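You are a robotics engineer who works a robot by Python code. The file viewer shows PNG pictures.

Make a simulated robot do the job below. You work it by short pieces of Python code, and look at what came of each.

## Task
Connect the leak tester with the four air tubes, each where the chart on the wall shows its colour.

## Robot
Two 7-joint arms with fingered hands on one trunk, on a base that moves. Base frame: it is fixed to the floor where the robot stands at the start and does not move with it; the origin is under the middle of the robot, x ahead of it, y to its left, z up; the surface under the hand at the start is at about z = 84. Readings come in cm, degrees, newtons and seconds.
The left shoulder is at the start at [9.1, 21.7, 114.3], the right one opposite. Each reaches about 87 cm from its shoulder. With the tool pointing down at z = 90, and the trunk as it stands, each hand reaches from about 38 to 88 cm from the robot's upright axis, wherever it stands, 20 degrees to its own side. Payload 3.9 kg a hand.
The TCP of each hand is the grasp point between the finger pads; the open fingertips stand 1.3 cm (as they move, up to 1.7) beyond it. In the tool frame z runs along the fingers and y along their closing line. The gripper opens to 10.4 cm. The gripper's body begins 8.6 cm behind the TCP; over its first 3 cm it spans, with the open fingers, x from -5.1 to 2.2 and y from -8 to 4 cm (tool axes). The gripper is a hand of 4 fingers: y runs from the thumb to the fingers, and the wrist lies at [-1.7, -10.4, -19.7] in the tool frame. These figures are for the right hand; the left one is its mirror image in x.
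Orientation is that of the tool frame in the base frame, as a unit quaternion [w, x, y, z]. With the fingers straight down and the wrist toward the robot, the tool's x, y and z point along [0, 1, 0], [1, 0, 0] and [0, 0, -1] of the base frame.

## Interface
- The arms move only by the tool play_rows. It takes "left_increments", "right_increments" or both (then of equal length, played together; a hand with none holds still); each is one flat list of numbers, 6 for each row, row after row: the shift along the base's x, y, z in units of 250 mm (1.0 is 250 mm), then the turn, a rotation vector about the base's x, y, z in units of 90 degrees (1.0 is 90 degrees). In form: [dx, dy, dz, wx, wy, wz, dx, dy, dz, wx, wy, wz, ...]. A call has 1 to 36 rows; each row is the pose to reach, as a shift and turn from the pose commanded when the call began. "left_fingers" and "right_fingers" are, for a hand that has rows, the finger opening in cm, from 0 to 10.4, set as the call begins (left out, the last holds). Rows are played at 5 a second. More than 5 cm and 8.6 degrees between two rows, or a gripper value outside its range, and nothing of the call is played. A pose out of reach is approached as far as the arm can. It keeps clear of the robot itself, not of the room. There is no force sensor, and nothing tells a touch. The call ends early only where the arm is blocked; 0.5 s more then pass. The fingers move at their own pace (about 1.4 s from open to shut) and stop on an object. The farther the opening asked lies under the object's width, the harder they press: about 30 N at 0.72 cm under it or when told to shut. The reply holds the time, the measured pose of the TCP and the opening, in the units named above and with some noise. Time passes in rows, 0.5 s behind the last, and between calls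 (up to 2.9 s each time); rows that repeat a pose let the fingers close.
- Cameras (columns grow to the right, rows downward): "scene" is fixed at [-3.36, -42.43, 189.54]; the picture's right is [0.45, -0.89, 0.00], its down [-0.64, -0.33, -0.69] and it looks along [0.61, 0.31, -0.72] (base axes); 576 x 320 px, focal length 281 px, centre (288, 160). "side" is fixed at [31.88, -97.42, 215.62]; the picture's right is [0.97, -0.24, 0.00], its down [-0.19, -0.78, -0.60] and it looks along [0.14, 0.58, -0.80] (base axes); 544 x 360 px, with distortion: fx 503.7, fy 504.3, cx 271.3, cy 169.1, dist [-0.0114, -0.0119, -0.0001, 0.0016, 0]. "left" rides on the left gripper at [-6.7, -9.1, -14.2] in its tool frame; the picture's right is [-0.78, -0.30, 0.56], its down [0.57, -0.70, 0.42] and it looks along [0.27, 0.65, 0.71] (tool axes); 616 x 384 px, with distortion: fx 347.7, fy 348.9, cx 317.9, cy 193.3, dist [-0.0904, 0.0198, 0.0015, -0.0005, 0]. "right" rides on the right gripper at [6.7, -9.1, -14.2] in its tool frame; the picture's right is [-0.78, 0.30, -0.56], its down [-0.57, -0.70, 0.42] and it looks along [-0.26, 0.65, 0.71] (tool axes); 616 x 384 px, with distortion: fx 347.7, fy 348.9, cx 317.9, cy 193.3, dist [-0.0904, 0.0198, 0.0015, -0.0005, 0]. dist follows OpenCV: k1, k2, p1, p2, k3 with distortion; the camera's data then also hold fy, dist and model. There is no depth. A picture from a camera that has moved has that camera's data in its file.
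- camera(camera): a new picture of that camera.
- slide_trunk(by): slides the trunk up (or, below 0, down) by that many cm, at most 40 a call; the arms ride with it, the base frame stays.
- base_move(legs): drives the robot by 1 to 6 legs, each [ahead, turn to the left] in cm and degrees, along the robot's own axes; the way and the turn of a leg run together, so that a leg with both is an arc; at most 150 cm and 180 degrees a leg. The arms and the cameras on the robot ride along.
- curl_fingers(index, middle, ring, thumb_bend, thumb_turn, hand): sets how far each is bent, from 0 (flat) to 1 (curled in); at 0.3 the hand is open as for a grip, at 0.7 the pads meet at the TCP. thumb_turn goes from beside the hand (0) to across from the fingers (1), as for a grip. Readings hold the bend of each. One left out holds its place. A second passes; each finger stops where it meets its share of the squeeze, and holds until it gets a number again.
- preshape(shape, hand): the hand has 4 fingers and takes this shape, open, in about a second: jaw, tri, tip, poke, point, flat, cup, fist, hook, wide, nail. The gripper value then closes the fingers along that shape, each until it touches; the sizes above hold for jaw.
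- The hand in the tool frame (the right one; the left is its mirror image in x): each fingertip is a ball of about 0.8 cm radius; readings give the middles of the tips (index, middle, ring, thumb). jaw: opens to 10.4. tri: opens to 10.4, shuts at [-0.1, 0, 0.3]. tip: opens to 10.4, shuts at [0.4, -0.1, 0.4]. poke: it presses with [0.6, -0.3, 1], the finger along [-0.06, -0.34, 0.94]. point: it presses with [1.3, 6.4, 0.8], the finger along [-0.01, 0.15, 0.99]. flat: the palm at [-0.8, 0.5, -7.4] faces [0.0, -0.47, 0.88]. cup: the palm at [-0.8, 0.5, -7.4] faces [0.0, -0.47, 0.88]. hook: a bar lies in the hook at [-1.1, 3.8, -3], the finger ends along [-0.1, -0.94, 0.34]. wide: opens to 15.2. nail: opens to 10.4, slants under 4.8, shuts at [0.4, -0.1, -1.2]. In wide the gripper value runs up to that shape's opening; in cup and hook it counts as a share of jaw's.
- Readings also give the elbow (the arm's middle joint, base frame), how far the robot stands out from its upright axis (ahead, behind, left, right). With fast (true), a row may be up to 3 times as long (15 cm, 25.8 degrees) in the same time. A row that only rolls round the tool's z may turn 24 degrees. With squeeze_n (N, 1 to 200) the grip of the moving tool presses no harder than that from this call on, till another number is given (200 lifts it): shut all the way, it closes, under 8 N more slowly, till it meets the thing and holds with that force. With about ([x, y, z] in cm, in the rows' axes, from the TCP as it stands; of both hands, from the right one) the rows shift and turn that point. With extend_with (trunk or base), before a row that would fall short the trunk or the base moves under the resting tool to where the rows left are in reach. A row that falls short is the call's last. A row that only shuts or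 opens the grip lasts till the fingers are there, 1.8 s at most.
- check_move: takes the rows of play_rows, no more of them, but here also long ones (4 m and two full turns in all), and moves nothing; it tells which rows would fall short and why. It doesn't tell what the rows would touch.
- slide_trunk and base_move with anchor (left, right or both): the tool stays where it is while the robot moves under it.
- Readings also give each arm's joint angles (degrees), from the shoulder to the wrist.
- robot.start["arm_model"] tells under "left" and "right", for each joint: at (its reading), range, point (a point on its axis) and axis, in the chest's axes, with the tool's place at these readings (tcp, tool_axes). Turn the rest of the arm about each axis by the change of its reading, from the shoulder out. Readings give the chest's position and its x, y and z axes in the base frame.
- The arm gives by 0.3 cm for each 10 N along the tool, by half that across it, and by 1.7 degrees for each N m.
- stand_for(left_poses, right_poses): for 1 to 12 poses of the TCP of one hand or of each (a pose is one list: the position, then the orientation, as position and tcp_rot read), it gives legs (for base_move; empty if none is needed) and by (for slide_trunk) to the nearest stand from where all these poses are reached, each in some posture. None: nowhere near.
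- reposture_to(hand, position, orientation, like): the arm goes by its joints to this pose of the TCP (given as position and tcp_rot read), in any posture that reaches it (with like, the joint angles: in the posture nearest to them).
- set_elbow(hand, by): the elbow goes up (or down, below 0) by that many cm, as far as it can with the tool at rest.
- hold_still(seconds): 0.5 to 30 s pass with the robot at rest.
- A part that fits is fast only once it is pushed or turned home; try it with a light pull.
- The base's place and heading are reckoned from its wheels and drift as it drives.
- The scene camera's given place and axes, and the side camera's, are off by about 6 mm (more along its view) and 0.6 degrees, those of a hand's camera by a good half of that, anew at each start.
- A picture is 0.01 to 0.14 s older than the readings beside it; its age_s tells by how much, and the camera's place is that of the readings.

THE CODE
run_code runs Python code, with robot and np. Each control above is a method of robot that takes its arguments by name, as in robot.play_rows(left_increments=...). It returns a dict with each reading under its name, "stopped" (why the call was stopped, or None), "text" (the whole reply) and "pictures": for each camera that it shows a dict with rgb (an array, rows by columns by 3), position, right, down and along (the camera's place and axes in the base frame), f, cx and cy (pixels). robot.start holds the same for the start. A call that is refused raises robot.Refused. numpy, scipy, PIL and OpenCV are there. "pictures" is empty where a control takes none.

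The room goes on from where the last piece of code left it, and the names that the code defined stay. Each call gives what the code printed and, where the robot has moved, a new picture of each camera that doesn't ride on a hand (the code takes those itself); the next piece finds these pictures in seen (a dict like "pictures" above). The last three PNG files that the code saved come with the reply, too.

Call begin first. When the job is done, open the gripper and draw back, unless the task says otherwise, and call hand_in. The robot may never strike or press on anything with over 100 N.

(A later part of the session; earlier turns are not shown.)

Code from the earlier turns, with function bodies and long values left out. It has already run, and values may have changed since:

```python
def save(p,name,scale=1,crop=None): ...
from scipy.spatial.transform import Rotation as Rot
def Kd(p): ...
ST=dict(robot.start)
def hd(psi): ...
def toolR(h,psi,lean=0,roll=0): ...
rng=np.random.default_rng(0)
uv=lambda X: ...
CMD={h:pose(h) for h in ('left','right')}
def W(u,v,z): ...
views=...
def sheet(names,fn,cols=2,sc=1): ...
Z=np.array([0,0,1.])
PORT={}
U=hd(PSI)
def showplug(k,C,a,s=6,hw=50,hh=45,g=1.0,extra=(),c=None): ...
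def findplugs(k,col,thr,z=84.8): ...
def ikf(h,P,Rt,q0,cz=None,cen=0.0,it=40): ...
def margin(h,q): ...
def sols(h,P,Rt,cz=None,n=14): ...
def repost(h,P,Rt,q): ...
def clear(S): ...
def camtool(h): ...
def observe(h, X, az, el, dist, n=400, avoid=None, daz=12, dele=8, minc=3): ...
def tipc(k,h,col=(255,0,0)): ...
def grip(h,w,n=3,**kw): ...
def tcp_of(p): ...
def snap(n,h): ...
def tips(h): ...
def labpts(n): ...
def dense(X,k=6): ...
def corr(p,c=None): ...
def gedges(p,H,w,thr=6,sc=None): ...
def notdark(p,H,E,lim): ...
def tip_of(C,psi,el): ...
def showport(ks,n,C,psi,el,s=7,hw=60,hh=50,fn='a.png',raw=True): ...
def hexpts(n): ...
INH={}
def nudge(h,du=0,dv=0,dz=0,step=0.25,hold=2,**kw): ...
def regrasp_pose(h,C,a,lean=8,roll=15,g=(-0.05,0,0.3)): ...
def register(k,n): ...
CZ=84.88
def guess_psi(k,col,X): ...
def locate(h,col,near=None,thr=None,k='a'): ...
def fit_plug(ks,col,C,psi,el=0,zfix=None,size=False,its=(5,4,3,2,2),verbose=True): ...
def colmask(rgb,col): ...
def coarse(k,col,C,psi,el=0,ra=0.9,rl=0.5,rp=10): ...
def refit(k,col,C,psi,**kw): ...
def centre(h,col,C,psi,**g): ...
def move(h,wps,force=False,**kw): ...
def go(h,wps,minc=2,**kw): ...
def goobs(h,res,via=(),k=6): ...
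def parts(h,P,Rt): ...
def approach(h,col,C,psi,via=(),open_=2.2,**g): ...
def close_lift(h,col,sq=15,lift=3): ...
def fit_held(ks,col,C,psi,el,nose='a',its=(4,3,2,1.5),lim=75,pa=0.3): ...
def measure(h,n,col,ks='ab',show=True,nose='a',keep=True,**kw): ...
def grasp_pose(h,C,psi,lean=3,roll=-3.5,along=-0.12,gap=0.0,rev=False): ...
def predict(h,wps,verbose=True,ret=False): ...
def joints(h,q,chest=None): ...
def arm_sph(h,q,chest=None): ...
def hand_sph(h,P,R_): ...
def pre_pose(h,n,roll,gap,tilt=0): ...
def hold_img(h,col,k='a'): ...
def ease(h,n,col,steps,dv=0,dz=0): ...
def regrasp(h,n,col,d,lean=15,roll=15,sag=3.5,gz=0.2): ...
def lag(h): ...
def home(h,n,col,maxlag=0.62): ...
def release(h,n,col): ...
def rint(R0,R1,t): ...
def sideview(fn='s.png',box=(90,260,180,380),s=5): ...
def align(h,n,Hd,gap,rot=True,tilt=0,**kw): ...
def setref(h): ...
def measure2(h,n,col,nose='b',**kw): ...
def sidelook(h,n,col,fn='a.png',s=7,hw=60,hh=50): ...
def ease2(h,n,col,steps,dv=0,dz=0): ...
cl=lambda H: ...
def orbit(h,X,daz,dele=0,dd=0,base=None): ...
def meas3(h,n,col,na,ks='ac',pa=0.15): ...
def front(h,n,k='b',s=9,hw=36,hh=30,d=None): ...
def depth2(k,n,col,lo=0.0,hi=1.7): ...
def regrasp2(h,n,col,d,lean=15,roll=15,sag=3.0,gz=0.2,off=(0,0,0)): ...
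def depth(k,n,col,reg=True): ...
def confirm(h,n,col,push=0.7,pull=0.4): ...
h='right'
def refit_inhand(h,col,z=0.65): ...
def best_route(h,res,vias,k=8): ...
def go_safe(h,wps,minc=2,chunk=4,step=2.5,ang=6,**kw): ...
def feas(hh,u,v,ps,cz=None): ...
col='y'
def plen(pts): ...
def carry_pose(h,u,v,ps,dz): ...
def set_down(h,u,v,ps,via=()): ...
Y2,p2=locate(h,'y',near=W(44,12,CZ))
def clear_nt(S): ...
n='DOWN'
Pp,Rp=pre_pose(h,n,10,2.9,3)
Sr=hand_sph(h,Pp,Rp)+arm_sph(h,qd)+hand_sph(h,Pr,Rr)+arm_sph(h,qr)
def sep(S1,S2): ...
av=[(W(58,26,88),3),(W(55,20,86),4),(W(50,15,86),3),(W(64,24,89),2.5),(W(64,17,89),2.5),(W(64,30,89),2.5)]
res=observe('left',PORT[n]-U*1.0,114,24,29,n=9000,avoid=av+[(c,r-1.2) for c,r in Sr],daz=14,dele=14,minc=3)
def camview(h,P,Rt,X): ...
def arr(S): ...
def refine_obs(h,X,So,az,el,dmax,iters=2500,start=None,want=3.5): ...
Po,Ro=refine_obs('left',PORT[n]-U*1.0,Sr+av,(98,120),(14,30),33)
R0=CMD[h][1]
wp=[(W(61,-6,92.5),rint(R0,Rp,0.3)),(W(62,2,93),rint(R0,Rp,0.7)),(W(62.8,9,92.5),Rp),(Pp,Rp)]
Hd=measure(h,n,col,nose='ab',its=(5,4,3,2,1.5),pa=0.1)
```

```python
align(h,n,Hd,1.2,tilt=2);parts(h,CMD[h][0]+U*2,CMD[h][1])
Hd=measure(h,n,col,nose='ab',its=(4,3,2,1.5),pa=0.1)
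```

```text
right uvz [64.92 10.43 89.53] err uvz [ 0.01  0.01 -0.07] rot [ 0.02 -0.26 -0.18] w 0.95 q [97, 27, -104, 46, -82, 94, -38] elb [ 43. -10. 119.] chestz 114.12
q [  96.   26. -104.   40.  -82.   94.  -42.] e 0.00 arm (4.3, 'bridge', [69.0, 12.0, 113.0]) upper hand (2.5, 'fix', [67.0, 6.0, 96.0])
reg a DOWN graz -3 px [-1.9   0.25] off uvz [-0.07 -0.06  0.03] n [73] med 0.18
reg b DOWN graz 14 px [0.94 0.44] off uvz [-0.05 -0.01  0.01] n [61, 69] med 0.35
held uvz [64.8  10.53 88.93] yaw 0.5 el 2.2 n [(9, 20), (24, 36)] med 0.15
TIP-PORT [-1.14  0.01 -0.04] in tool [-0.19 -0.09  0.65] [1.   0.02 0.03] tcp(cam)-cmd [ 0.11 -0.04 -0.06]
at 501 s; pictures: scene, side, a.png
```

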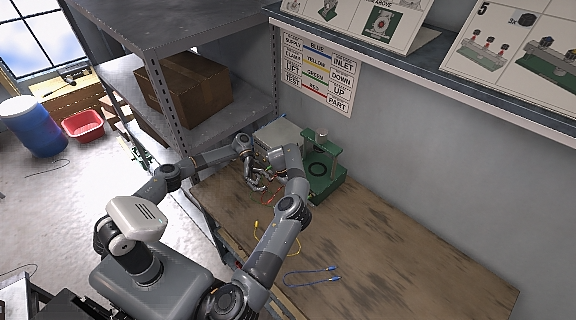

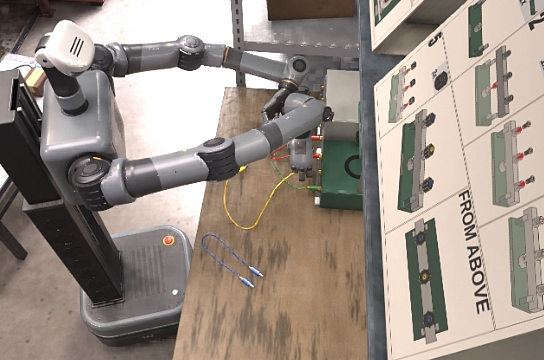

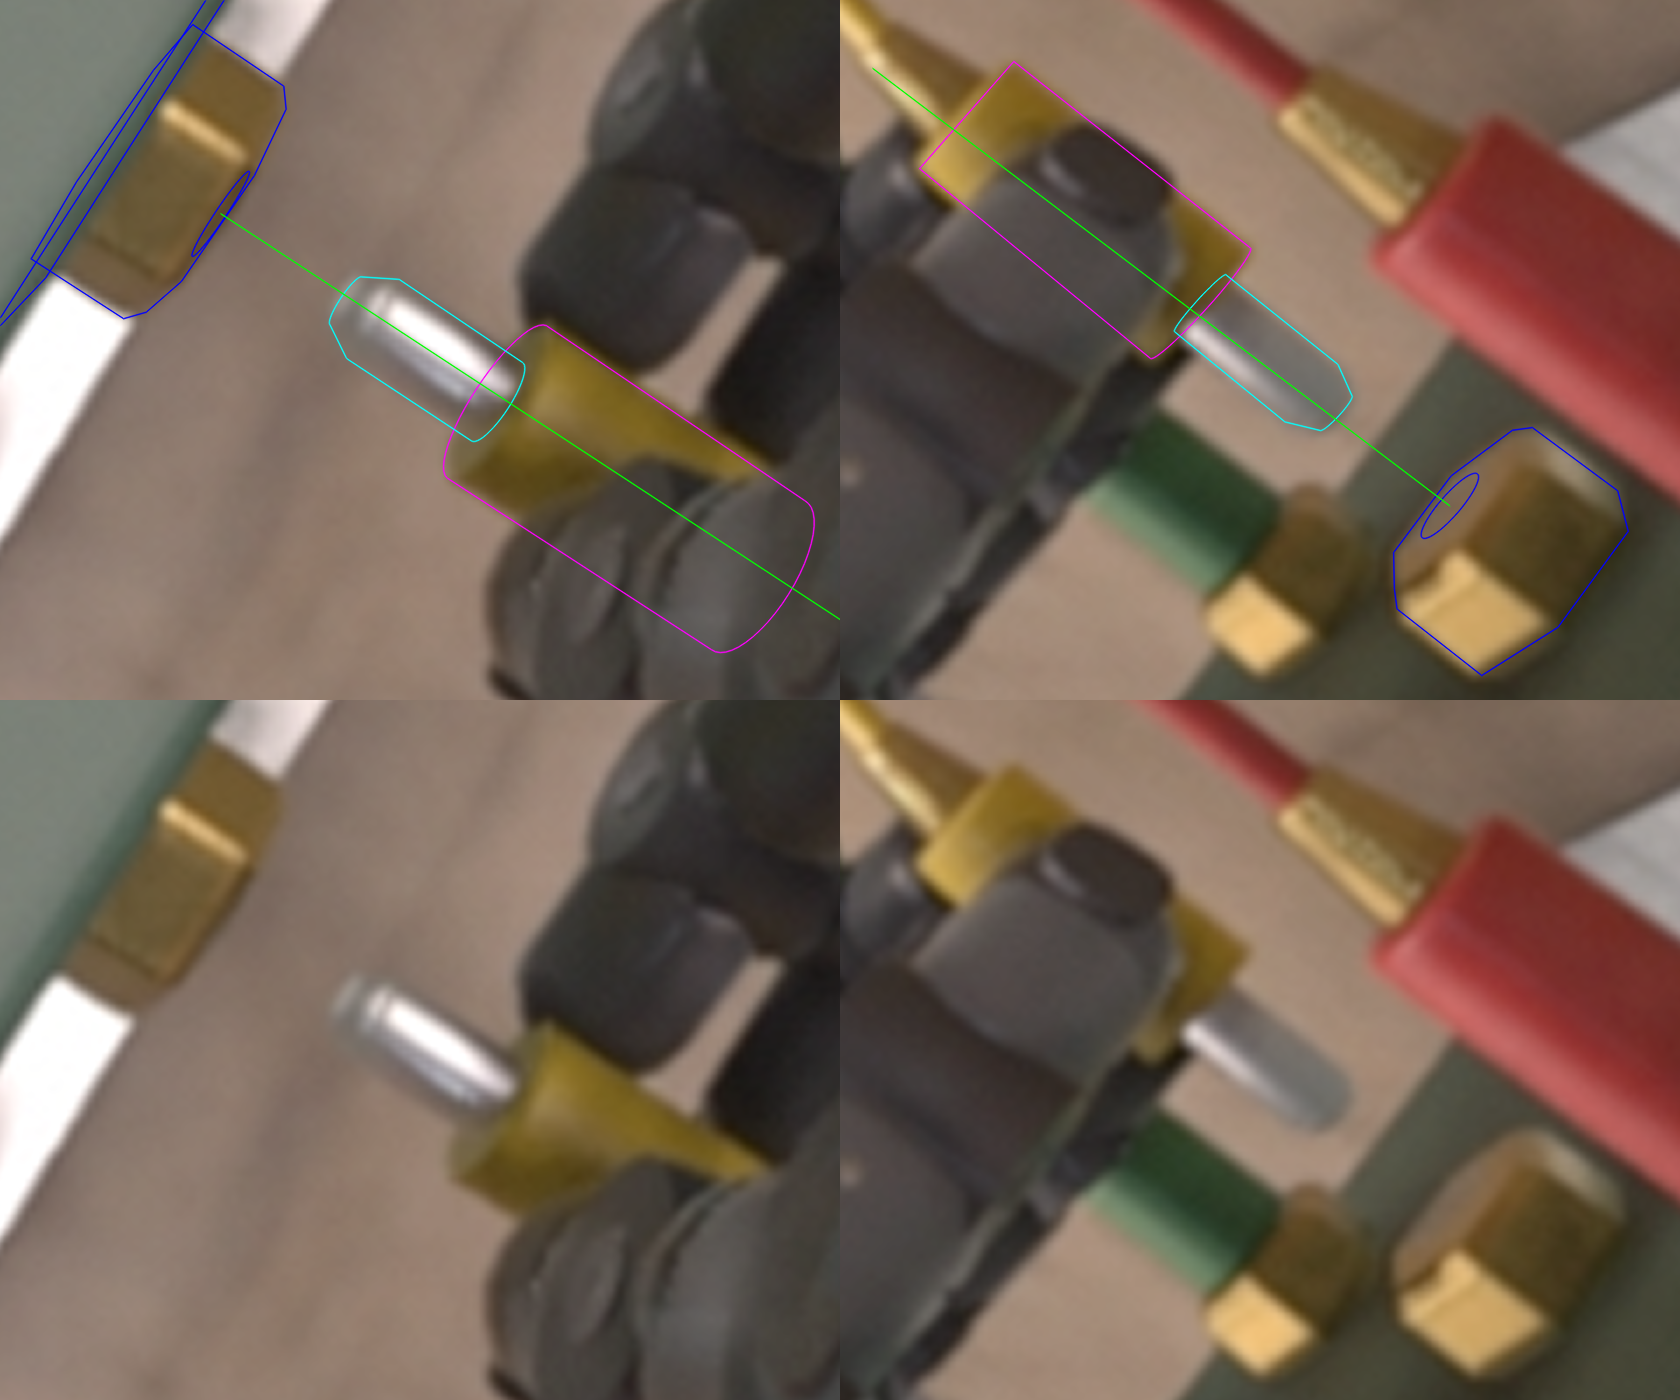

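```python
nudge(h,0.75,0.0,0.04,step=0.25,hold=3)
Hd=measure(h,n,col,nose='ab',its=(3,2,1.5),pa=0.1,show=False);e=uv(tip_of(*Hd)-PORT[n])
if abs(e[1])<0.12 and abs(e[2])<0.12:
    d=ease(h,n,col,[-e[0]+0.1,0.25,0.25],dv=-e[1]*0.6,dz=-e[2]*0.6)
else: showport('ab',n,*Hd)
```

```text
right uvz [65.74 10.5  89.6 ] err uvz [ 0.07  0.07 -0.04] rot [ 0.02 -0.26 -0.18] w 0.95 q [97, 25, -104, 43, -82, 94, -40] elb [ 43. -10. 119.] chestz 114.12
reg a DOWN graz -6 px [-0.12  1.1 ] off uvz [ 0.03 -0.05  0.02] n [42] med 0.35
reg b DOWN graz 14 px [0.84 0.35] off uvz [-0.04 -0.01  0.01] n [63, 69] med 0.33
held uvz [65.63 10.6  89.02] yaw 0.2 el 1.6 n [(16, 24), (26, 28)] med 0.21
TIP-PORT [-0.31  0.06  0.02] in tool [-0.18 -0.1   0.62] [1.   0.02 0.04] tcp(cam)-cmd [ 0.07  0.02 -0.03]
right uvz [66.17 10.4  89.54] err uvz [ 0.1   0.01 -0.09] rot [ 0.02 -0.26 -0.18] w 1.08 q [96, 25, -104, 42, -82, 94, -41] elb [ 43.  -9. 119.] chestz 114.12
reg b DOWN graz 14 px [0.81 0.19] off uvz [-0.04 -0.01  0.02] n [65, 69] med 0.41
DEPTH front 0.12 (11) rear 0.10 (27) both 0.12
[[0.74, 1.26, 0.24], [-1.05, 1.22, 0.3], [-3.02, -0.42, -6.47], [0.11, -1.29, 0.24]]
right uvz [66.31 10.47 89.68] err uvz [-0.02  0.08  0.05] rot [ 0.02 -0.26 -0.18] w 1.01 q [96, 25, -104, 41, -82, 94, -41] elb [ 43.  -9. 119.] chestz 114.12
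reg b DOWN graz 14 px [0.85 0.36] off uvz [-0.05 -0.01  0.01] n [58, 69] med 0.36
DEPTH front 0.22 (13) rear 0.20 (24) both 0.22
[[0.73, 1.04, 0.33], [-1.05, 1.22, 0.3], [-3.02, -0.42, -6.47], [-0.02, -1.29, 0.32]]
right uvz [66.48 10.36 89.69] err uvz [-0.1  -0.02  0.06] rot [-0.01 -0.16 -0.04] w 1.0 q [96, 24, -104, 40, -82, 95, -42] elb [ 43.  -9. 119.] chestz 114.12
reg b DOWN graz 14 px [0.82 0.23] off uvz [-0.04 -0.01  0.02] n [63, 68] med 0.39
DEPTH front 0.42 (13) rear 0.38 (29) both 0.40
[[0.73, 1.04, 0.33], [-1.05, 1.22, 0.3], [-3.02, -0.42, -6.47], [-0.02, -1.29, 0.32]]
at 506 s; pictures: scene, side, a.png
```

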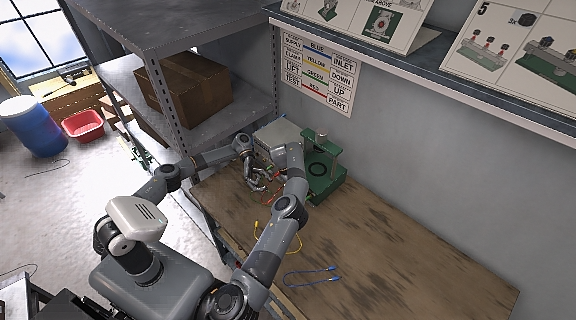

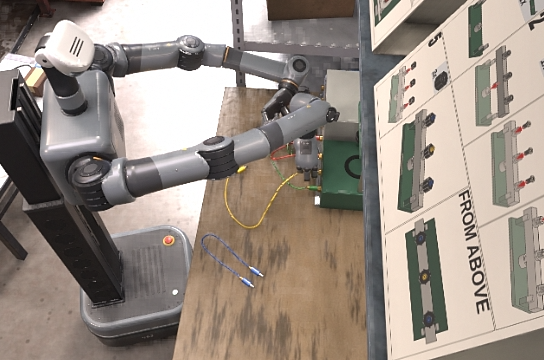

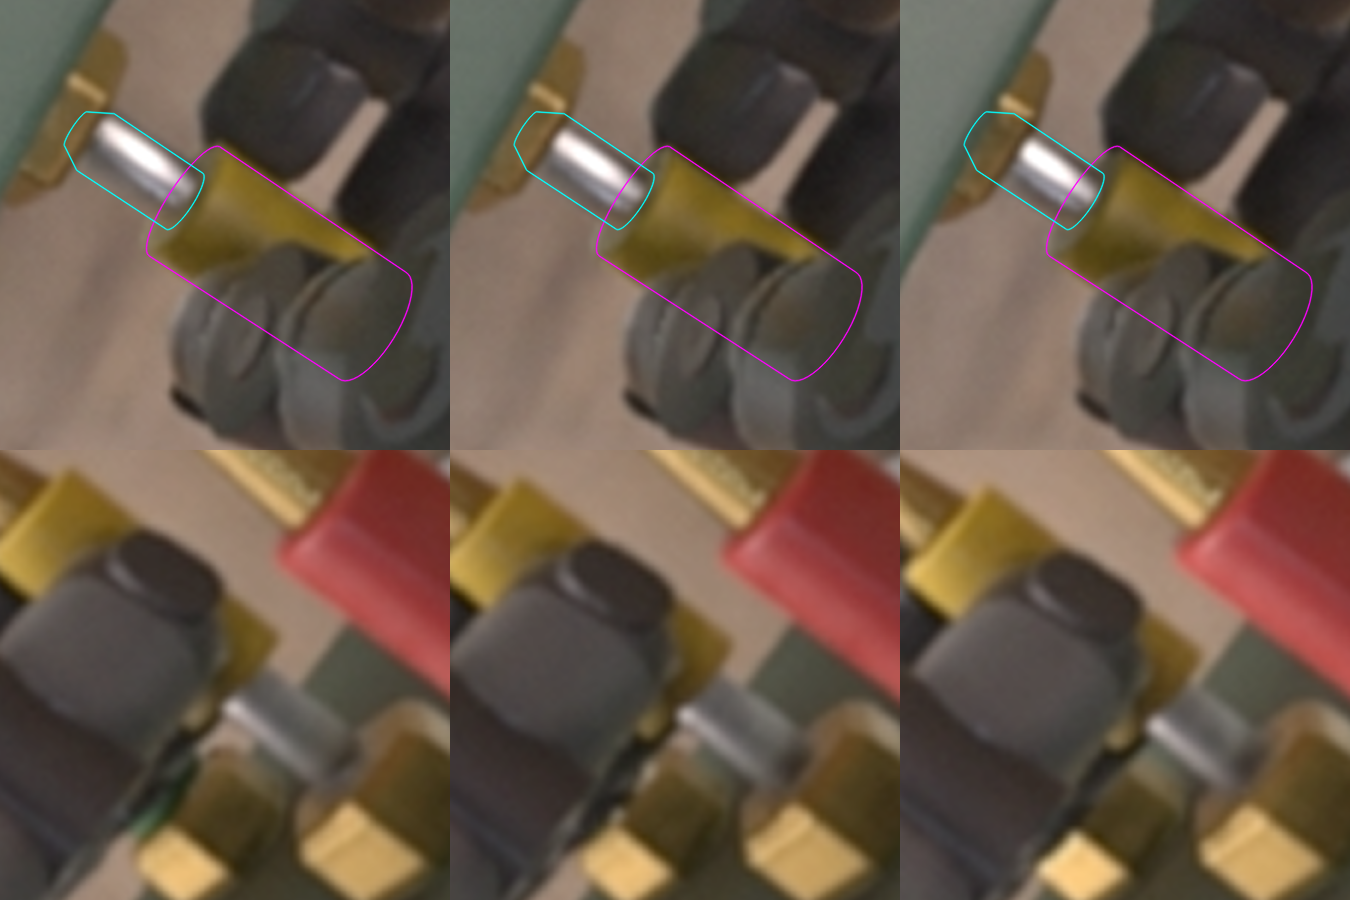

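```python
d=ease(h,n,col,[0.2,0.15])
if d>0.6:
    import shutil;shutil.copy('a.png','e.png') if False else None
    regrasp2(h,n,col,d,lean=13,roll=8,off=(0.08,0.0,0))
```

```text
right uvz [66.71 10.35 89.56] err uvz [-0.06 -0.04 -0.07] rot [-0.03 -0.05 -0.03] w 1.0 q [96, 24, -104, 38, -82, 95, -42] elb [ 43.  -9. 119.] chestz 114.12
reg b DOWN graz 14 px [0.93 0.39] off uvz [-0.05 -0.01  0.01] n [59, 68] med 0.35
DEPTH front 0.64 (15) rear 0.62 (24) both 0.62
[[0.73, 1.04, 0.33], [-1.05, 1.22, 0.3], [-3.02, -0.42, -6.47], [-0.02, -1.29, 0.32]]
right uvz [66.83 10.32 89.61] err uvz [-0.1  -0.06 -0.02] rot [-0.03 -0.05 -0.03] w 1.0 q [96, 24, -104, 38, -82, 95, -43] elb [ 43.  -9. 119.] chestz 114.12
reg b DOWN graz 14 px [0.87 0.39] off uvz [-0.05 -0.01  0.01] n [64, 69] med 0.37
DEPTH front 0.72 (16) rear 0.68 (29) both 0.70
[[0.73, 1.04, 0.33], [-1.05, 1.22, 0.3], [-3.02, -0.42, -6.47], [-0.02, -1.29, 0.32]]
q [  98.   26. -107.   49.  -87.   90.  -27.] e 0.00 arm (6.0, 'tester', [62.0, 14.0, 104.0]) upper hand (3.0, 'fix', [66.0, 7.0, 96.0])
right clear (1.2, 'fix', [67.0, 6.0, 92.0]) other arm 3.3 ikerr 0.0 q [  98.   27. -107.   51.  -87.   90.  -25.]
right uvz [66.8 10.4 89.6] err uvz [-0.02  0.02 -0.03] rot [-0.01 -0.16 -0.04] w 2.28 q [96, 24, -104, 38, -82, 95, -43] elb [ 43.  -9. 119.] chestz 114.12
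[[0.87, 1.94, 0.43], [-1.16, 1.89, 0.33], [-3.04, -0.71, -5.51], [-0.01, -2.05, 0.29]] [0.61, 0.62, 0.95, 0.62, 1.0]
right clear (1.2, 'fix', [67.0, 6.0, 92.0]) other arm 3.3 ikerr 0.0 q [  98.   27. -107.   51.  -87.   90.  -25.]
right uvz [66.41 10.52 89.06] err uvz [-0.09  0.   -0.07] rot [ 0.1   0.05 -0.02] w 2.29 q [98, 26, -107, 50, -87, 90, -26] elb [ 43.  -9. 120.] chestz 114.12
reg b DOWN graz 14 px [0.85 0.34] off uvz [-0.04 -0.01  0.01] n [62, 69] med 0.36
DEPTH front 0.70 (17) rear 0.68 (19) both 0.68
at 511 s; pictures: scene, side, a.png, h.png
```

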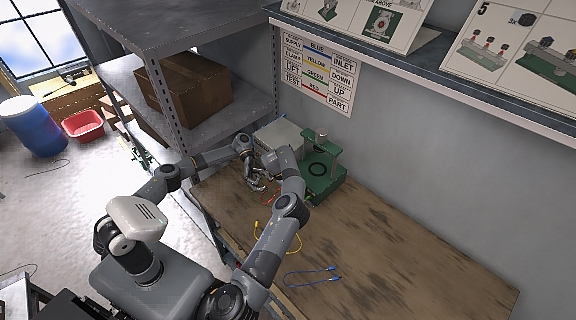

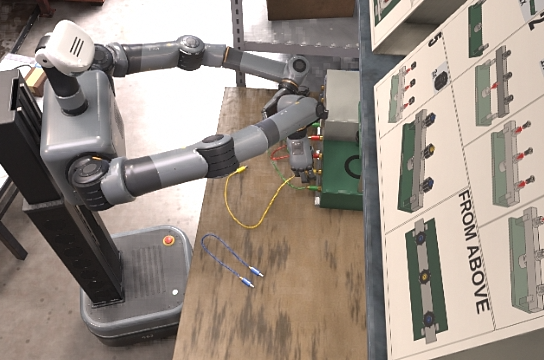

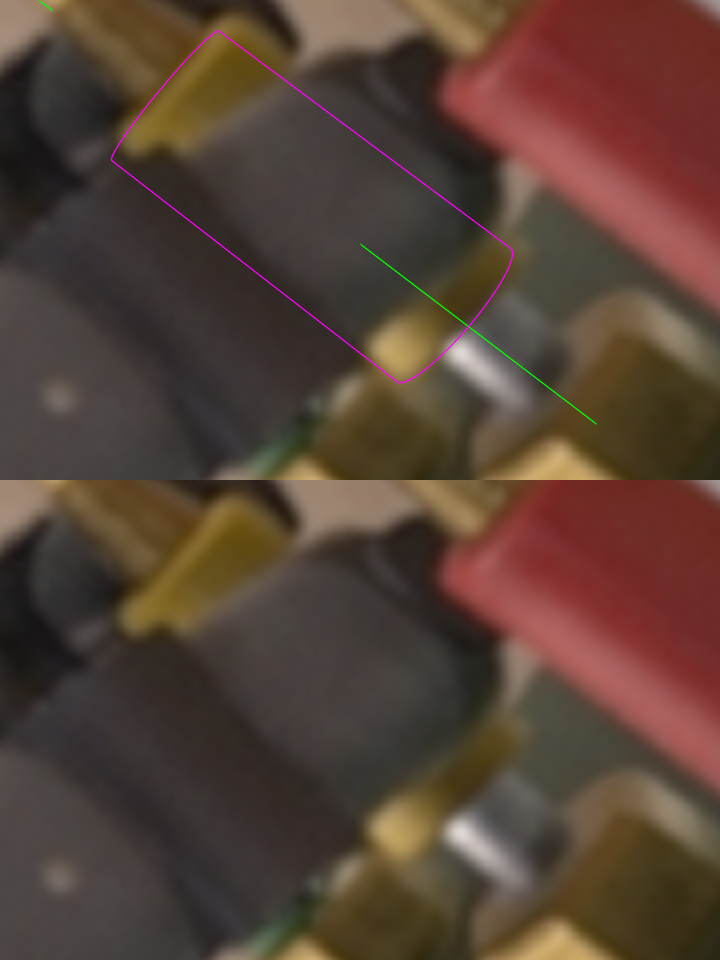

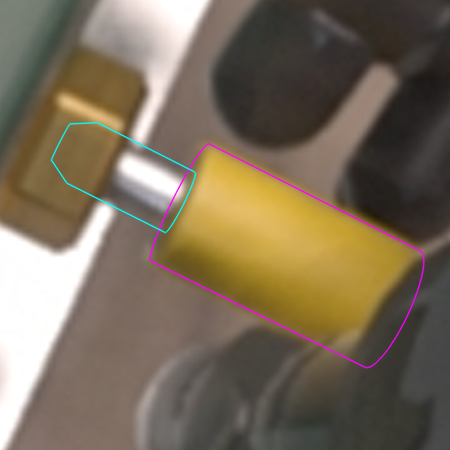

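```python
d=home(h,n,col,maxlag=0.68)
if d>1.3: print(confirm(h,n,col))
```

```text
right uvz [66.44 10.56 89.06] err uvz [-0.06  0.05 -0.07] rot [ 0.1   0.05 -0.02] w 0.81 q [98, 26, -107, 50, -87, 90, -26] elb [ 43.  -9. 120.] chestz 114.2
[[0.82, 1.2, 0.34], [-1.12, 1.27, 0.28], [-3.0, -0.78, -6.17], [-0.08, -1.12, 0.17]] [0.67, 0.68, 1.0, 0.67, 1.0]
reg b DOWN graz 14 px [1.7 0.7] off uvz [-0.09 -0.03  0.02] n [62, 67] med 0.40
DEPTH front 0.78 (17) rear 0.78 (21) both 0.78
push 0.35 lag 0.17 depth 0.78 0.8
reg b DOWN graz 15 px [0.52 1.21] off uvz [-0.06 -0.   -0.04] n [64, 68] med 0.39
DEPTH front 0.90 (17) rear 0.88 (24) both 0.88
push 0.70 lag 0.38 depth 0.88 0.8
reg b DOWN graz 15 px [0.45 1.13] off uvz [-0.05 -0.   -0.04] n [65, 69] med 0.38
DEPTH front 1.00 (17) rear 0.98 (21) both 1.00
push 1.05 lag 0.67 depth 1.00 0.8
reg b DOWN graz 15 px [-0.04  0.92] off uvz [-0.03  0.01 -0.05] n [58, 67] med 0.43
DEPTH front 1.42 (1) rear 1.44 (26) both 1.44
push 1.25 lag 0.43 depth 1.44 0.77
reg b DOWN graz 14 px [1.51 1.98] off uvz [-0.13 -0.01 -0.05] n [58, 54] med 0.40
DEPTH front 1.38 (2) rear 1.42 (21) both 1.42
PULL lag 0.08 depth 1.42
reg b DOWN graz 15 px [1.12 0.29] off uvz [-0.05 -0.02  0.02] n [59, 66] med 0.43
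DEPTH front 1.40 (2) rear 1.44 (25) both 1.44
push lag 0.57
reg b DOWN graz 14 px [-0.51 -0.  ] off uvz [ 0.02  0.01 -0.02] n [55, 66] med 0.39
DEPTH front 1.38 (3) rear 1.44 (21) both 1.44
pull lag 0.37
(np.float64(1.44), np.float64(1.44))
at 522 s; pictures: scene, side, a.png
```

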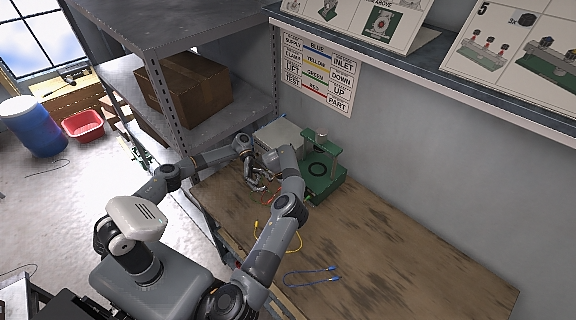

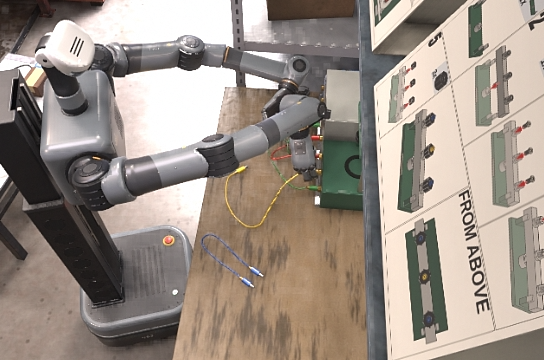

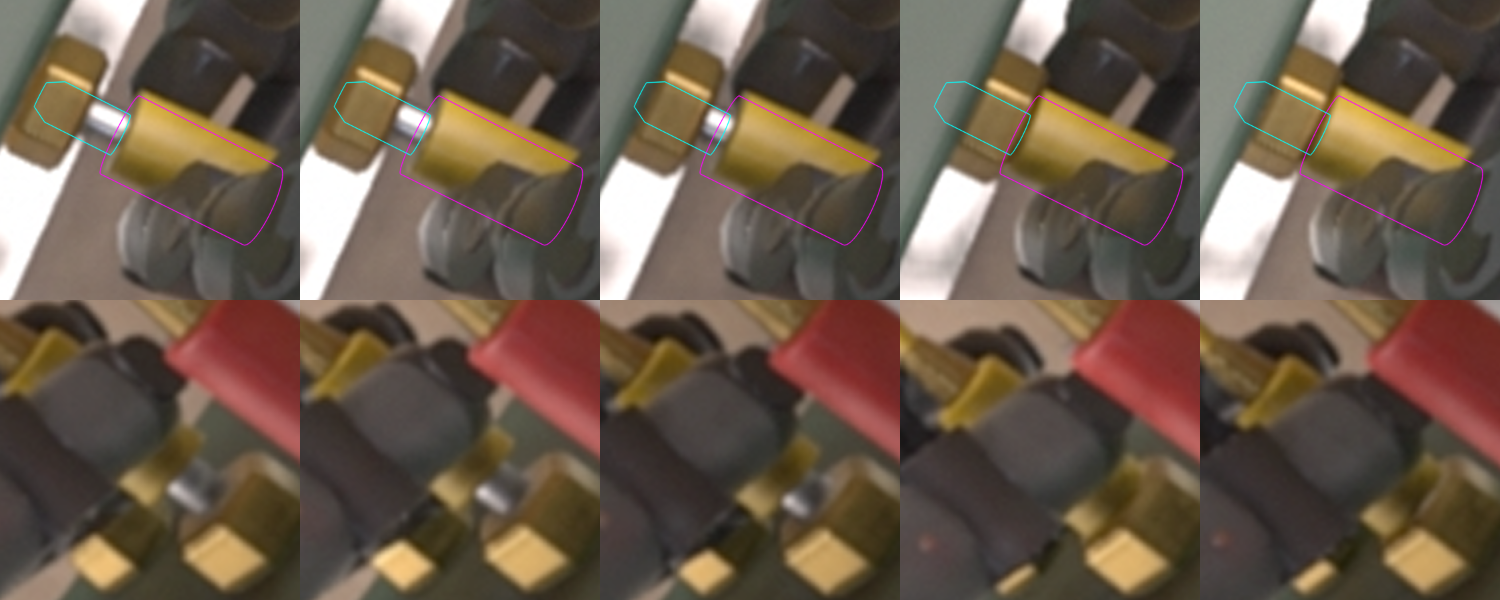

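```python
grip(h,2.4,3)
go(h,[(CMD[h][0]+W(-0.6,-0.3,3.5),CMD[h][1]),(CMD[h][0]+W(-3,-8,9),CMD[h][1]),(W(58,-18,100),toolR('right',10,8,12))],minc=0.3,step=2)
save(front(h,n,d=1.44,hw=45,hh=30,s=8),'a.png');depth2('b',n,col,0,1.8)
snap('b','left');fs=findplugs('b','y',100,CZ);Y2=min(fs,key=lambda x:np.linalg.norm(x-Y2));Y2,p2,_=fit_plug(['b'],'y',Y2,20,zfix=CZ);save(showplug('b',Y2,hd(p2),7,40,40),'g.png')
Pg,Rg=grasp_pose('left',Y2,p2,lean=2,roll=-3,gap=-0.1);print(sols('left',Pg,Rg),sols('left',Pg,Rg,cz=120))
tgt=(Pg+Z*5-hd(p2)*3.5,Rg);R0=CMD['left'][1]
for vv in ([(W(50,14,100),rint(R0,Rg,0.3))],[(W(52,12,100),rint(R0,Rg,0.5))],[(W(53,14,98),rint(R0,Rg,0.2)),(W(48,10,96),rint(R0,Rg,0.6))],[]):
    predict('left',vv+[tgt])
```

```text
right uvz [67.25 10.53 89.1 ] err uvz [ 0.07  0.01 -0.03] rot [ 0.08  0.16 -0.02] w 2.52 q [98, 25, -107, 47, -88, 90, -28] elb [ 43.  -9. 120.] chestz 114.13
[[0.86, 1.99, 0.41], [-1.12, 1.89, 0.39], [-2.96, -0.66, -5.45], [-0.02, -2.07, 0.33]] [0.61, 0.61, 0.95, 0.6, 1.0]
right clear (1.3, 'fix', [67.0, 10.0, 91.0]) other arm 4.9 ikerr 0.0 q [ 114.  100. -112.  111.  -97.   85.  -66.]
right uvz [ 58.   -17.96  99.96] err uvz [-0.    0.04 -0.04] rot [-0.15 -0.17 -0.16] w 2.51 q [113, 98, -110, 111, -97, 85, -66] elb [ 30. -41. 127.] chestz 114.09
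reg b DOWN graz 14 px [ 2.3  -0.21] off uvz [-0.08 -0.04  0.09] n [44, 67] med 0.32
DEPTH front 1.44 (17) rear 1.44 (24) both 1.44
b y [325.25  86.08] 123 [43.37 11.74 84.88]
b y [545.26 314.99] 500 [70.32 -6.5  84.88]
y uvz [43.65 11.94 84.88] psi 23.2 el -0.0 n [30] med 0.17
{'N': (12, [102, 14, -100, 87, 115, -102, -160], 10.9), 'F': (17, [106, 11, -115, 66, -60, 98, -4], 10.9)} {'N': (11, [95, 10, -102, 82, 109, -99, -161], 10.9), 'F': (18, [97, 7, -113, 60, -67, 97, -3], 10.9)}
left clear (2.9, 'rack', [36.0, 41.0, 108.0]) other arm 7.6 ikerr 0.0 q [ 103.   15. -100.   73.  -67.  108.    5.]
left clear (3.8, 'rack', [37.0, 41.0, 108.0]) other arm 7.6 ikerr 0.0 q [ 105.   15. -102.   73.  -66.  107.    4.]
left clear (3.4, 'rack', [37.0, 41.0, 107.0]) other arm 7.6 ikerr 0.0 q [ 104.   15. -101.   73.  -66.  107.    4.]
left clear (3.3, 'rack', [37.0, 41.0, 107.0]) other arm 7.6 ikerr 0.0 q [ 104.   15. -101.   73.  -67.  107.    5.]
at 528 s; pictures: scene, side, a.png, g.png
```

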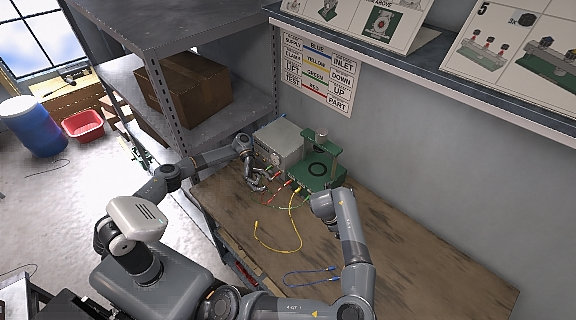

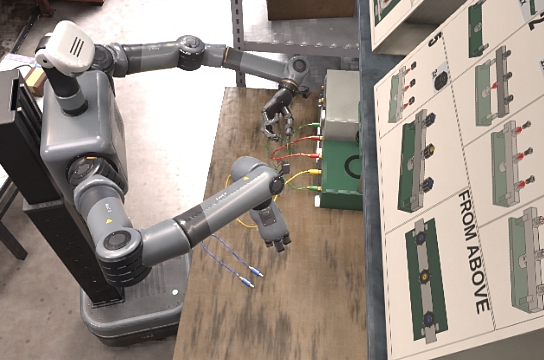

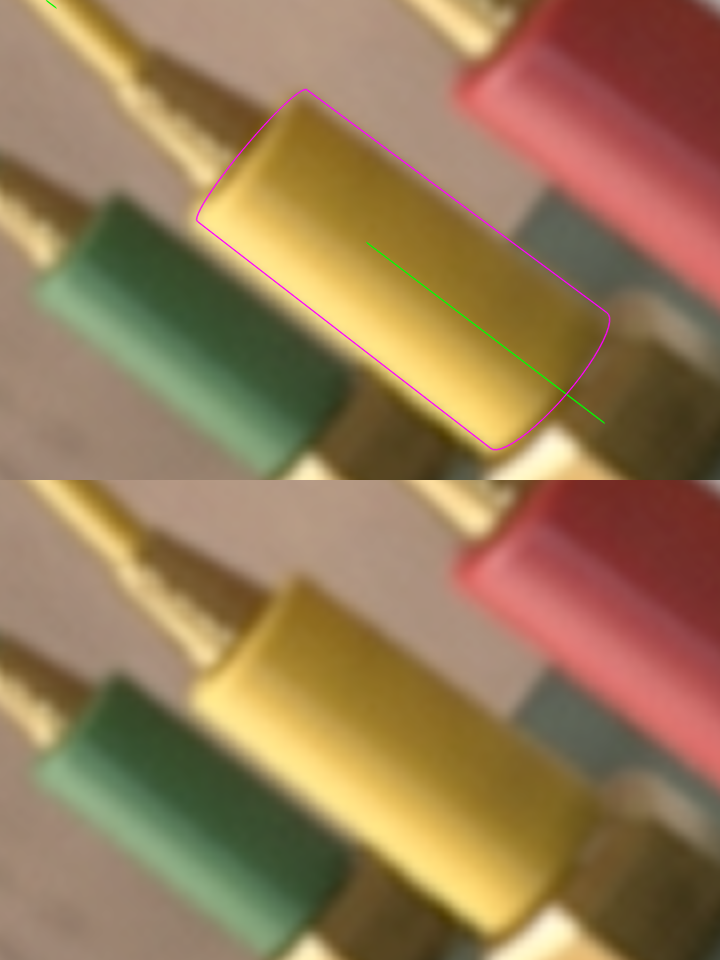

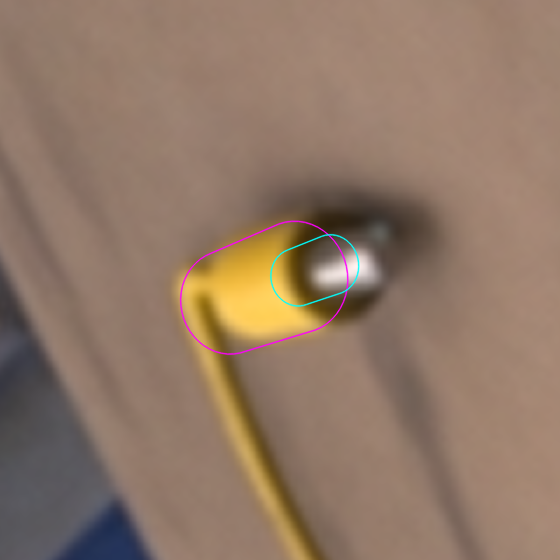

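```python
go('right',[(W(60,-24,101),toolR('right',20,8,12))])
h='left'
go_safe(h,[(W(52,12,100),rint(R0,Rg,0.5)),tgt],minc=2.3,chunk=3,fingers=2.2)
robot.hold_still(seconds=0.5)
Y2,p2=locate(h,'y',near=Y2);save(showplug('a',Y2,hd(p2),6,50,50,0.9),'g.png');save(views['a']['rgb'],'a.png')
Pg,Rg=grasp_pose(h,Y2,p2,lean=2,roll=-3,gap=-0.1);parts(h,Pg,Rg)
```

```text
right clear (15.0, 'table', [59.0, -20.0, 101.0]) other arm 34.3 ikerr 0.0 q [ 113.  109. -111.  107.  -98.   80.  -88.]
right uvz [ 60.01 -23.99 100.85] err uvz [ 0.01  0.01 -0.15] rot [-0.14  0.07  0.12] w 2.51 q [111, 107, -109, 107, -98, 79, -88] elb [ 26. -43. 125.] chestz 114.09
left arm (3.8, 'rack', [37.0, 40.0, 111.0]) elb [ 26.  40. 113.]
left arm (7.4, 'rack', [37.0, 37.0, 116.0]) elb [ 28.  37. 117.]
left arm (10.0, 'rack', [29.0, 35.0, 120.0]) elb [ 29.  35. 120.]
left arm (11.5, 'rack', [29.0, 33.0, 121.0]) elb [ 30.  33. 121.]
left arm (15.5, 'rack', [30.0, 28.0, 123.0]) elb [ 30.  28. 123.]
left arm (16.1, 'table', [45.0, 2.0, 105.0]) elb [ 30.  27. 123.]
left uvz [41.1   9.81 90.45] err uvz [0.02 0.06 0.11] rot [0.08 0.28 0.34] w 2.14 q [106, 16, -104, 74, -63, 105, 4] elb [ 30.  27. 123.] chestz 114.06
a y [421.48 258.58] 808 [44.2  12.29 84.88]
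y uvz [44.23 12.3  84.88] psi 20.3 el -0.0 n [67] med 0.05
q [ 102.   12. -108.   65.  -69.  102.   -5.] e 0.00 arm (10.9, 'table', [48.0, 4.0, 100.0]) upper hand (6.0, 'table', [40.0, 12.0, 92.0])
at 535 s; pictures: scene, side, g.png, a.png
```

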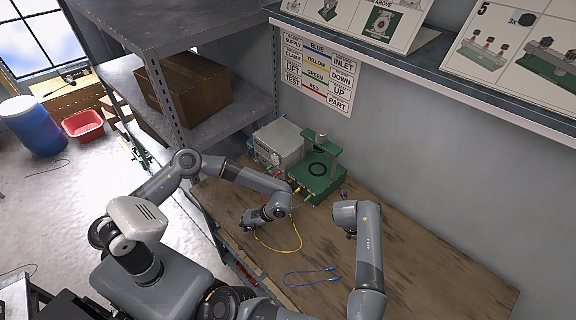

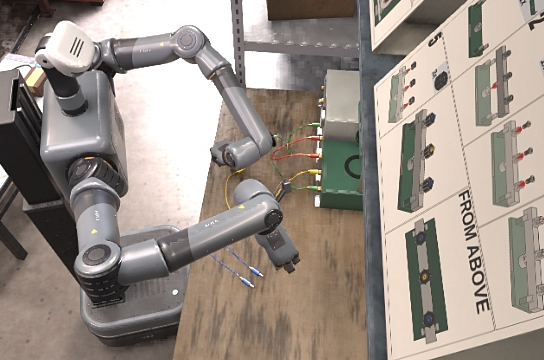

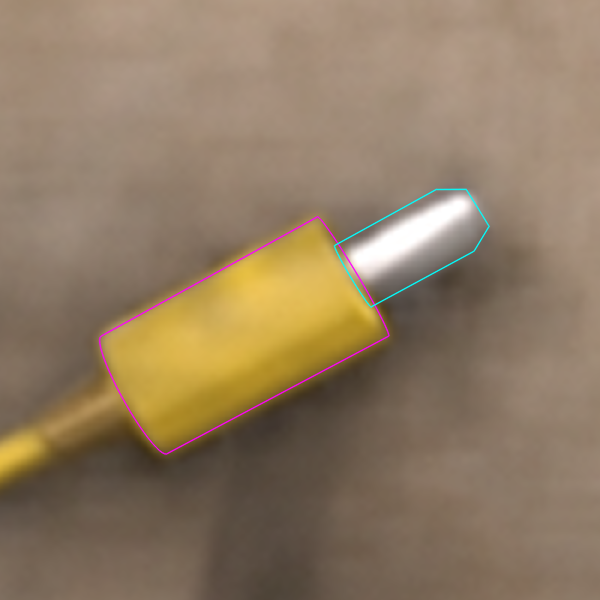

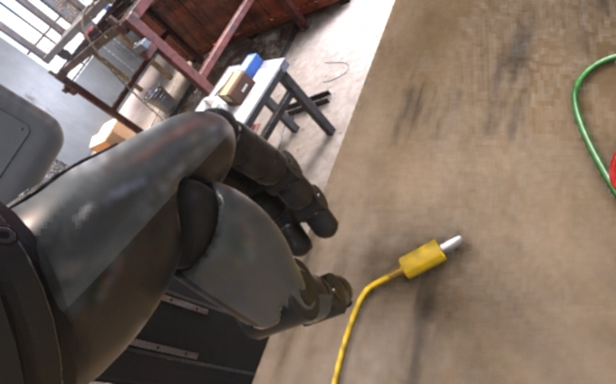

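```python
Y2,p2=approach(h,'y',Y2,p2,lean=2,roll=-3,gap=-0.1,along=-0.05,open_=2.2)
```

```text
left clear (3.2, 'table', [42.0, 11.0, 89.0]) other arm 15.4 ikerr 0.0 q [ 104.   13. -106.   71.  -67.  103.   -0.]
left uvz [42.05 10.71 87.41] err uvz [ 0.01  0.08 -0.13] rot [0.03 0.22 0.15] w 2.14 q [104, 15, -106, 72, -66, 103, 1] elb [ 30.  26. 121.] chestz 114.04
y uvz [44.11 12.16 84.88] psi 20.1 el -0.0 n [73] med 0.07
left uvz [44.11 12.51 85.44] err uvz [-0.07  0.12  0.1 ] rot [0.03 0.22 0.36] w 2.15 q [102, 14, -108, 67, -69, 102, -4] elb [ 31.  26. 120.] chestz 114.04
in tool (array([ 0.2 , -0.03,  0.54]), array([-1.  , -0.01,  0.03])) tips z [85.15 85.1  84.99] [[-0.78, 1.87, 0.4], [1.0, 1.91, 0.4], [2.97, -0.7, -5.39], [-0.03, -1.95, 0.34]]
at 539 s; pictures: scene, side, g.png
```

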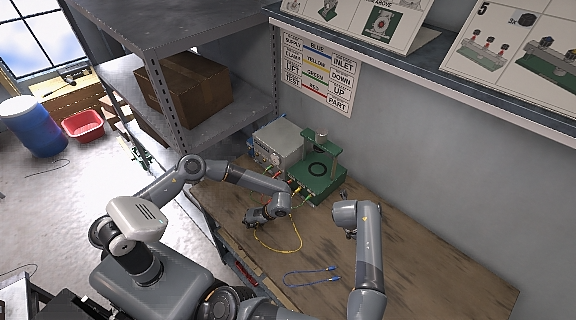

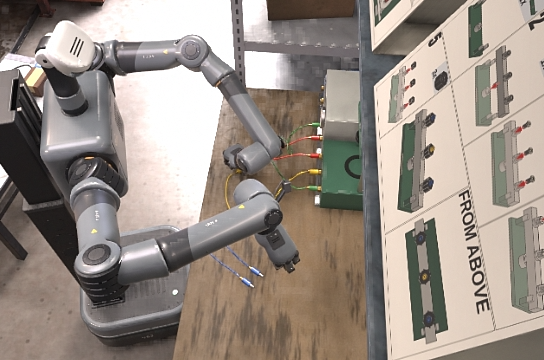

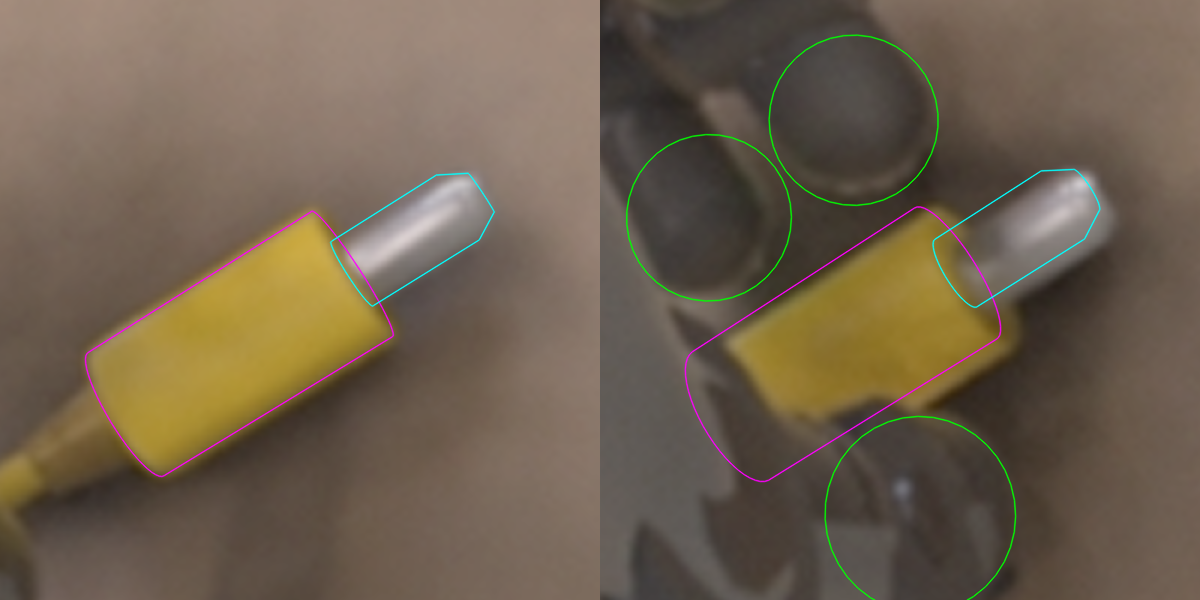

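```python
INH[h]=(np.array([0.12,-0.08,0.62]),INH[h][1])
nudge(h,0,0,-0.08);close_lift(h,'y',sq=10,lift=2.5)
```

```text
left uvz [44.14 12.49 85.42] err uvz [-0.04  0.1   0.16] rot [-0.17  0.11  0.36] w 2.2 q [102, 14, -108, 67, -69, 102, -4] elb [ 31.  26. 120.] chestz 114.04
left uvz [44.1  12.49 85.41] err uvz [-0.08  0.1   0.15] rot [-0.17  0.11  0.36] w 0.69 q [102, 14, -108, 67, -69, 102, -4] elb [ 31.  26. 120.] chestz 114.04
[[-0.81, 0.9, 0.46], [1.15, 0.99, 0.31], [3.03, -0.52, -6.49], [0.04, -1.61, 0.33]] [0.69, 0.68, 1.0, 0.66, 1.0]
left uvz [44.01 12.38 85.8 ] err uvz [-0.17 -0.01  0.04] rot [0.03 0.22 0.36] w 0.69 q [102, 14, -108, 67, -69, 102, -4] elb [ 31.  26. 120.] chestz 114.04
[[-0.81, 0.9, 0.46], [1.15, 0.99, 0.31], [3.03, -0.52, -6.49], [0.04, -1.61, 0.33]]
left uvz [44.09 12.45 87.74] err uvz [-0.09  0.06 -0.02] rot [0.03 0.22 0.36] w 0.69 q [104, 16, -107, 68, -68, 104, -4] elb [ 31.  27. 121.] chestz 114.04
[[-0.81, 0.9, 0.46], [1.15, 0.99, 0.31], [3.03, -0.52, -6.49], [0.04, -1.61, 0.33]]
at 544 s; pictures: scene, side, h.png
```

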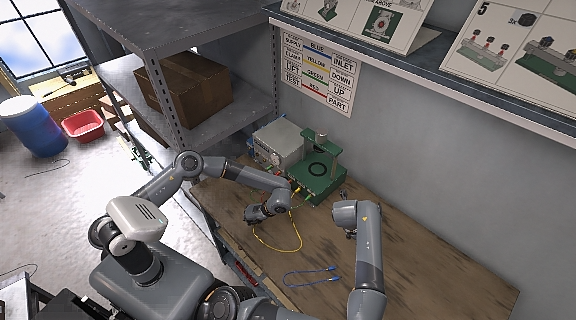

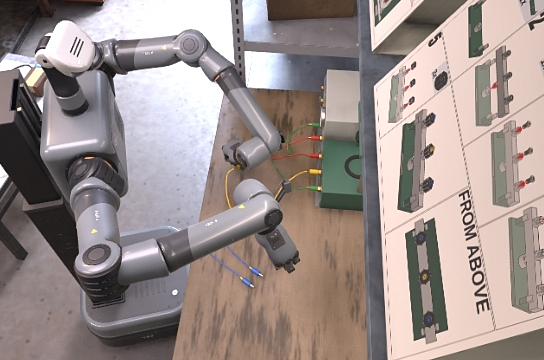

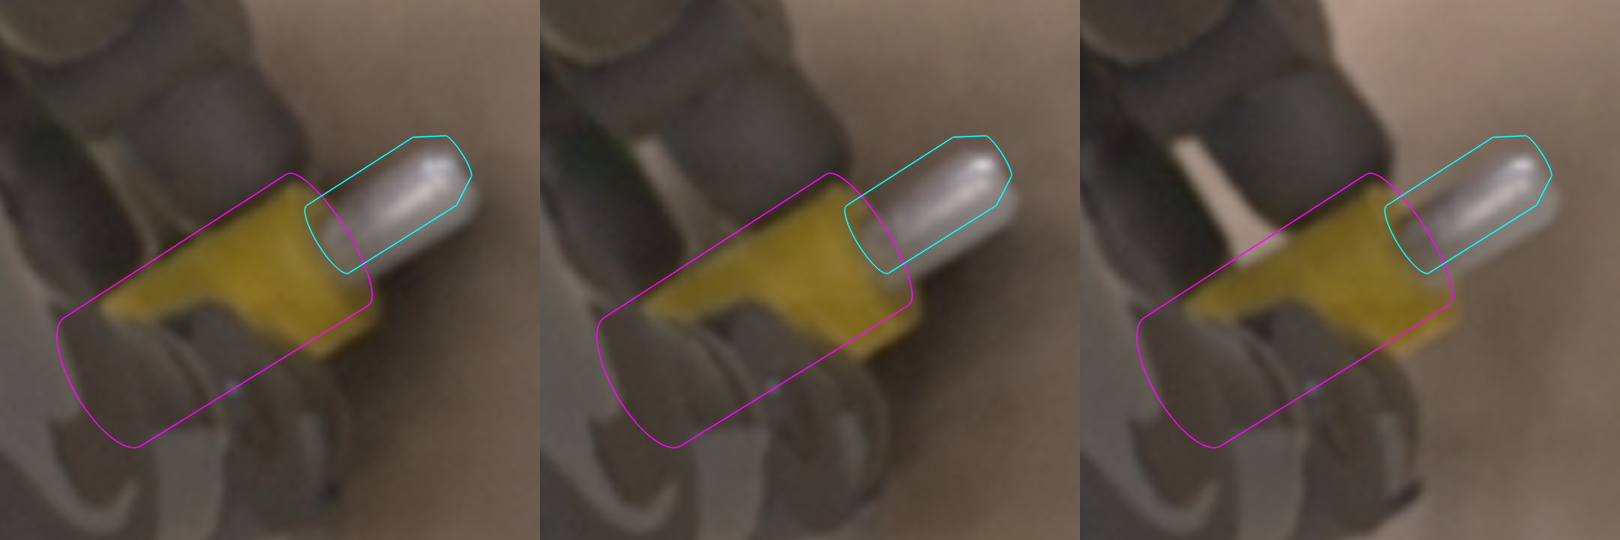

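```python
ih=refit_inhand(h,'y',0.68)
if np.linalg.norm(ih[0]-INH[h][0])<0.5 and ih[1]@INH[h][1]>0.98: INH[h]=ih
n='CLAMP';Pp,Rp=pre_pose(h,n,15,3.6,3);parts(h,Pp+U*4.3,Rp)
R0=CMD[h][1]
wp=[(W(44,16,91),rint(R0,Rp,0.15)),(W(46,25,93),rint(R0,Rp,0.5)),(W(52,33,93),rint(R0,Rp,0.9)),(W(58,35.5,91),Rp),(Pp,Rp)]
predict(h,wp)
go_safe(h,wp,minc=2.3,chunk=8,step=1.3,ang=4)
save(hold_img(h,'y'),'h.png');save(views['a']['rgb'],'a.png');print(ST['left_fingertips']);sideview()
```

```text
y uvz [44.03 12.32 87.14] psi 16.9 el 0.0 n [42] med 0.14
(array([ 0.14, -0.17,  0.67]), array([-1.  , -0.06,  0.03]))
q [  91.   16. -105.   13.  -81.   80.  -89.] e 0.01 arm (2.0, 'tester', [65.0, 31.0, 106.0]) upper hand (1.0, 'tester', [66.0, 32.0, 99.0])
left clear (3.7, 'tester', [68.0, 31.0, 106.0]) other arm 17.6 ikerr 0.0 q [  95.   34. -105.   45.  -84.   78.  -75.]
left arm (10.7, 'rack', [27.0, 35.0, 126.0]) elb [ 27.  35. 127.]
left arm (7.2, 'rack', [33.0, 38.0, 124.0]) elb [ 23.  41. 127.]
left arm (3.5, 'rack', [35.0, 41.0, 122.0]) elb [ 24.  42. 124.]
left arm (5.4, 'rack', [39.0, 39.0, 119.0]) elb [ 27.  37. 120.]
left uvz [62.31 35.75 89.65] err uvz [-0.11  0.01  0.09] rot [0.14 0.04 0.21] w 0.69 q [95, 36, -104, 47, -85, 78, -74] elb [ 27.  37. 120.] chestz 114.2
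[[-0.81, 0.9, 0.46], [1.15, 0.99, 0.31], [3.03, -0.52, -6.49], [0.04, -1.61, 0.33]]
at 552 s; pictures: scene, side, h.png, a.png, s.png
```

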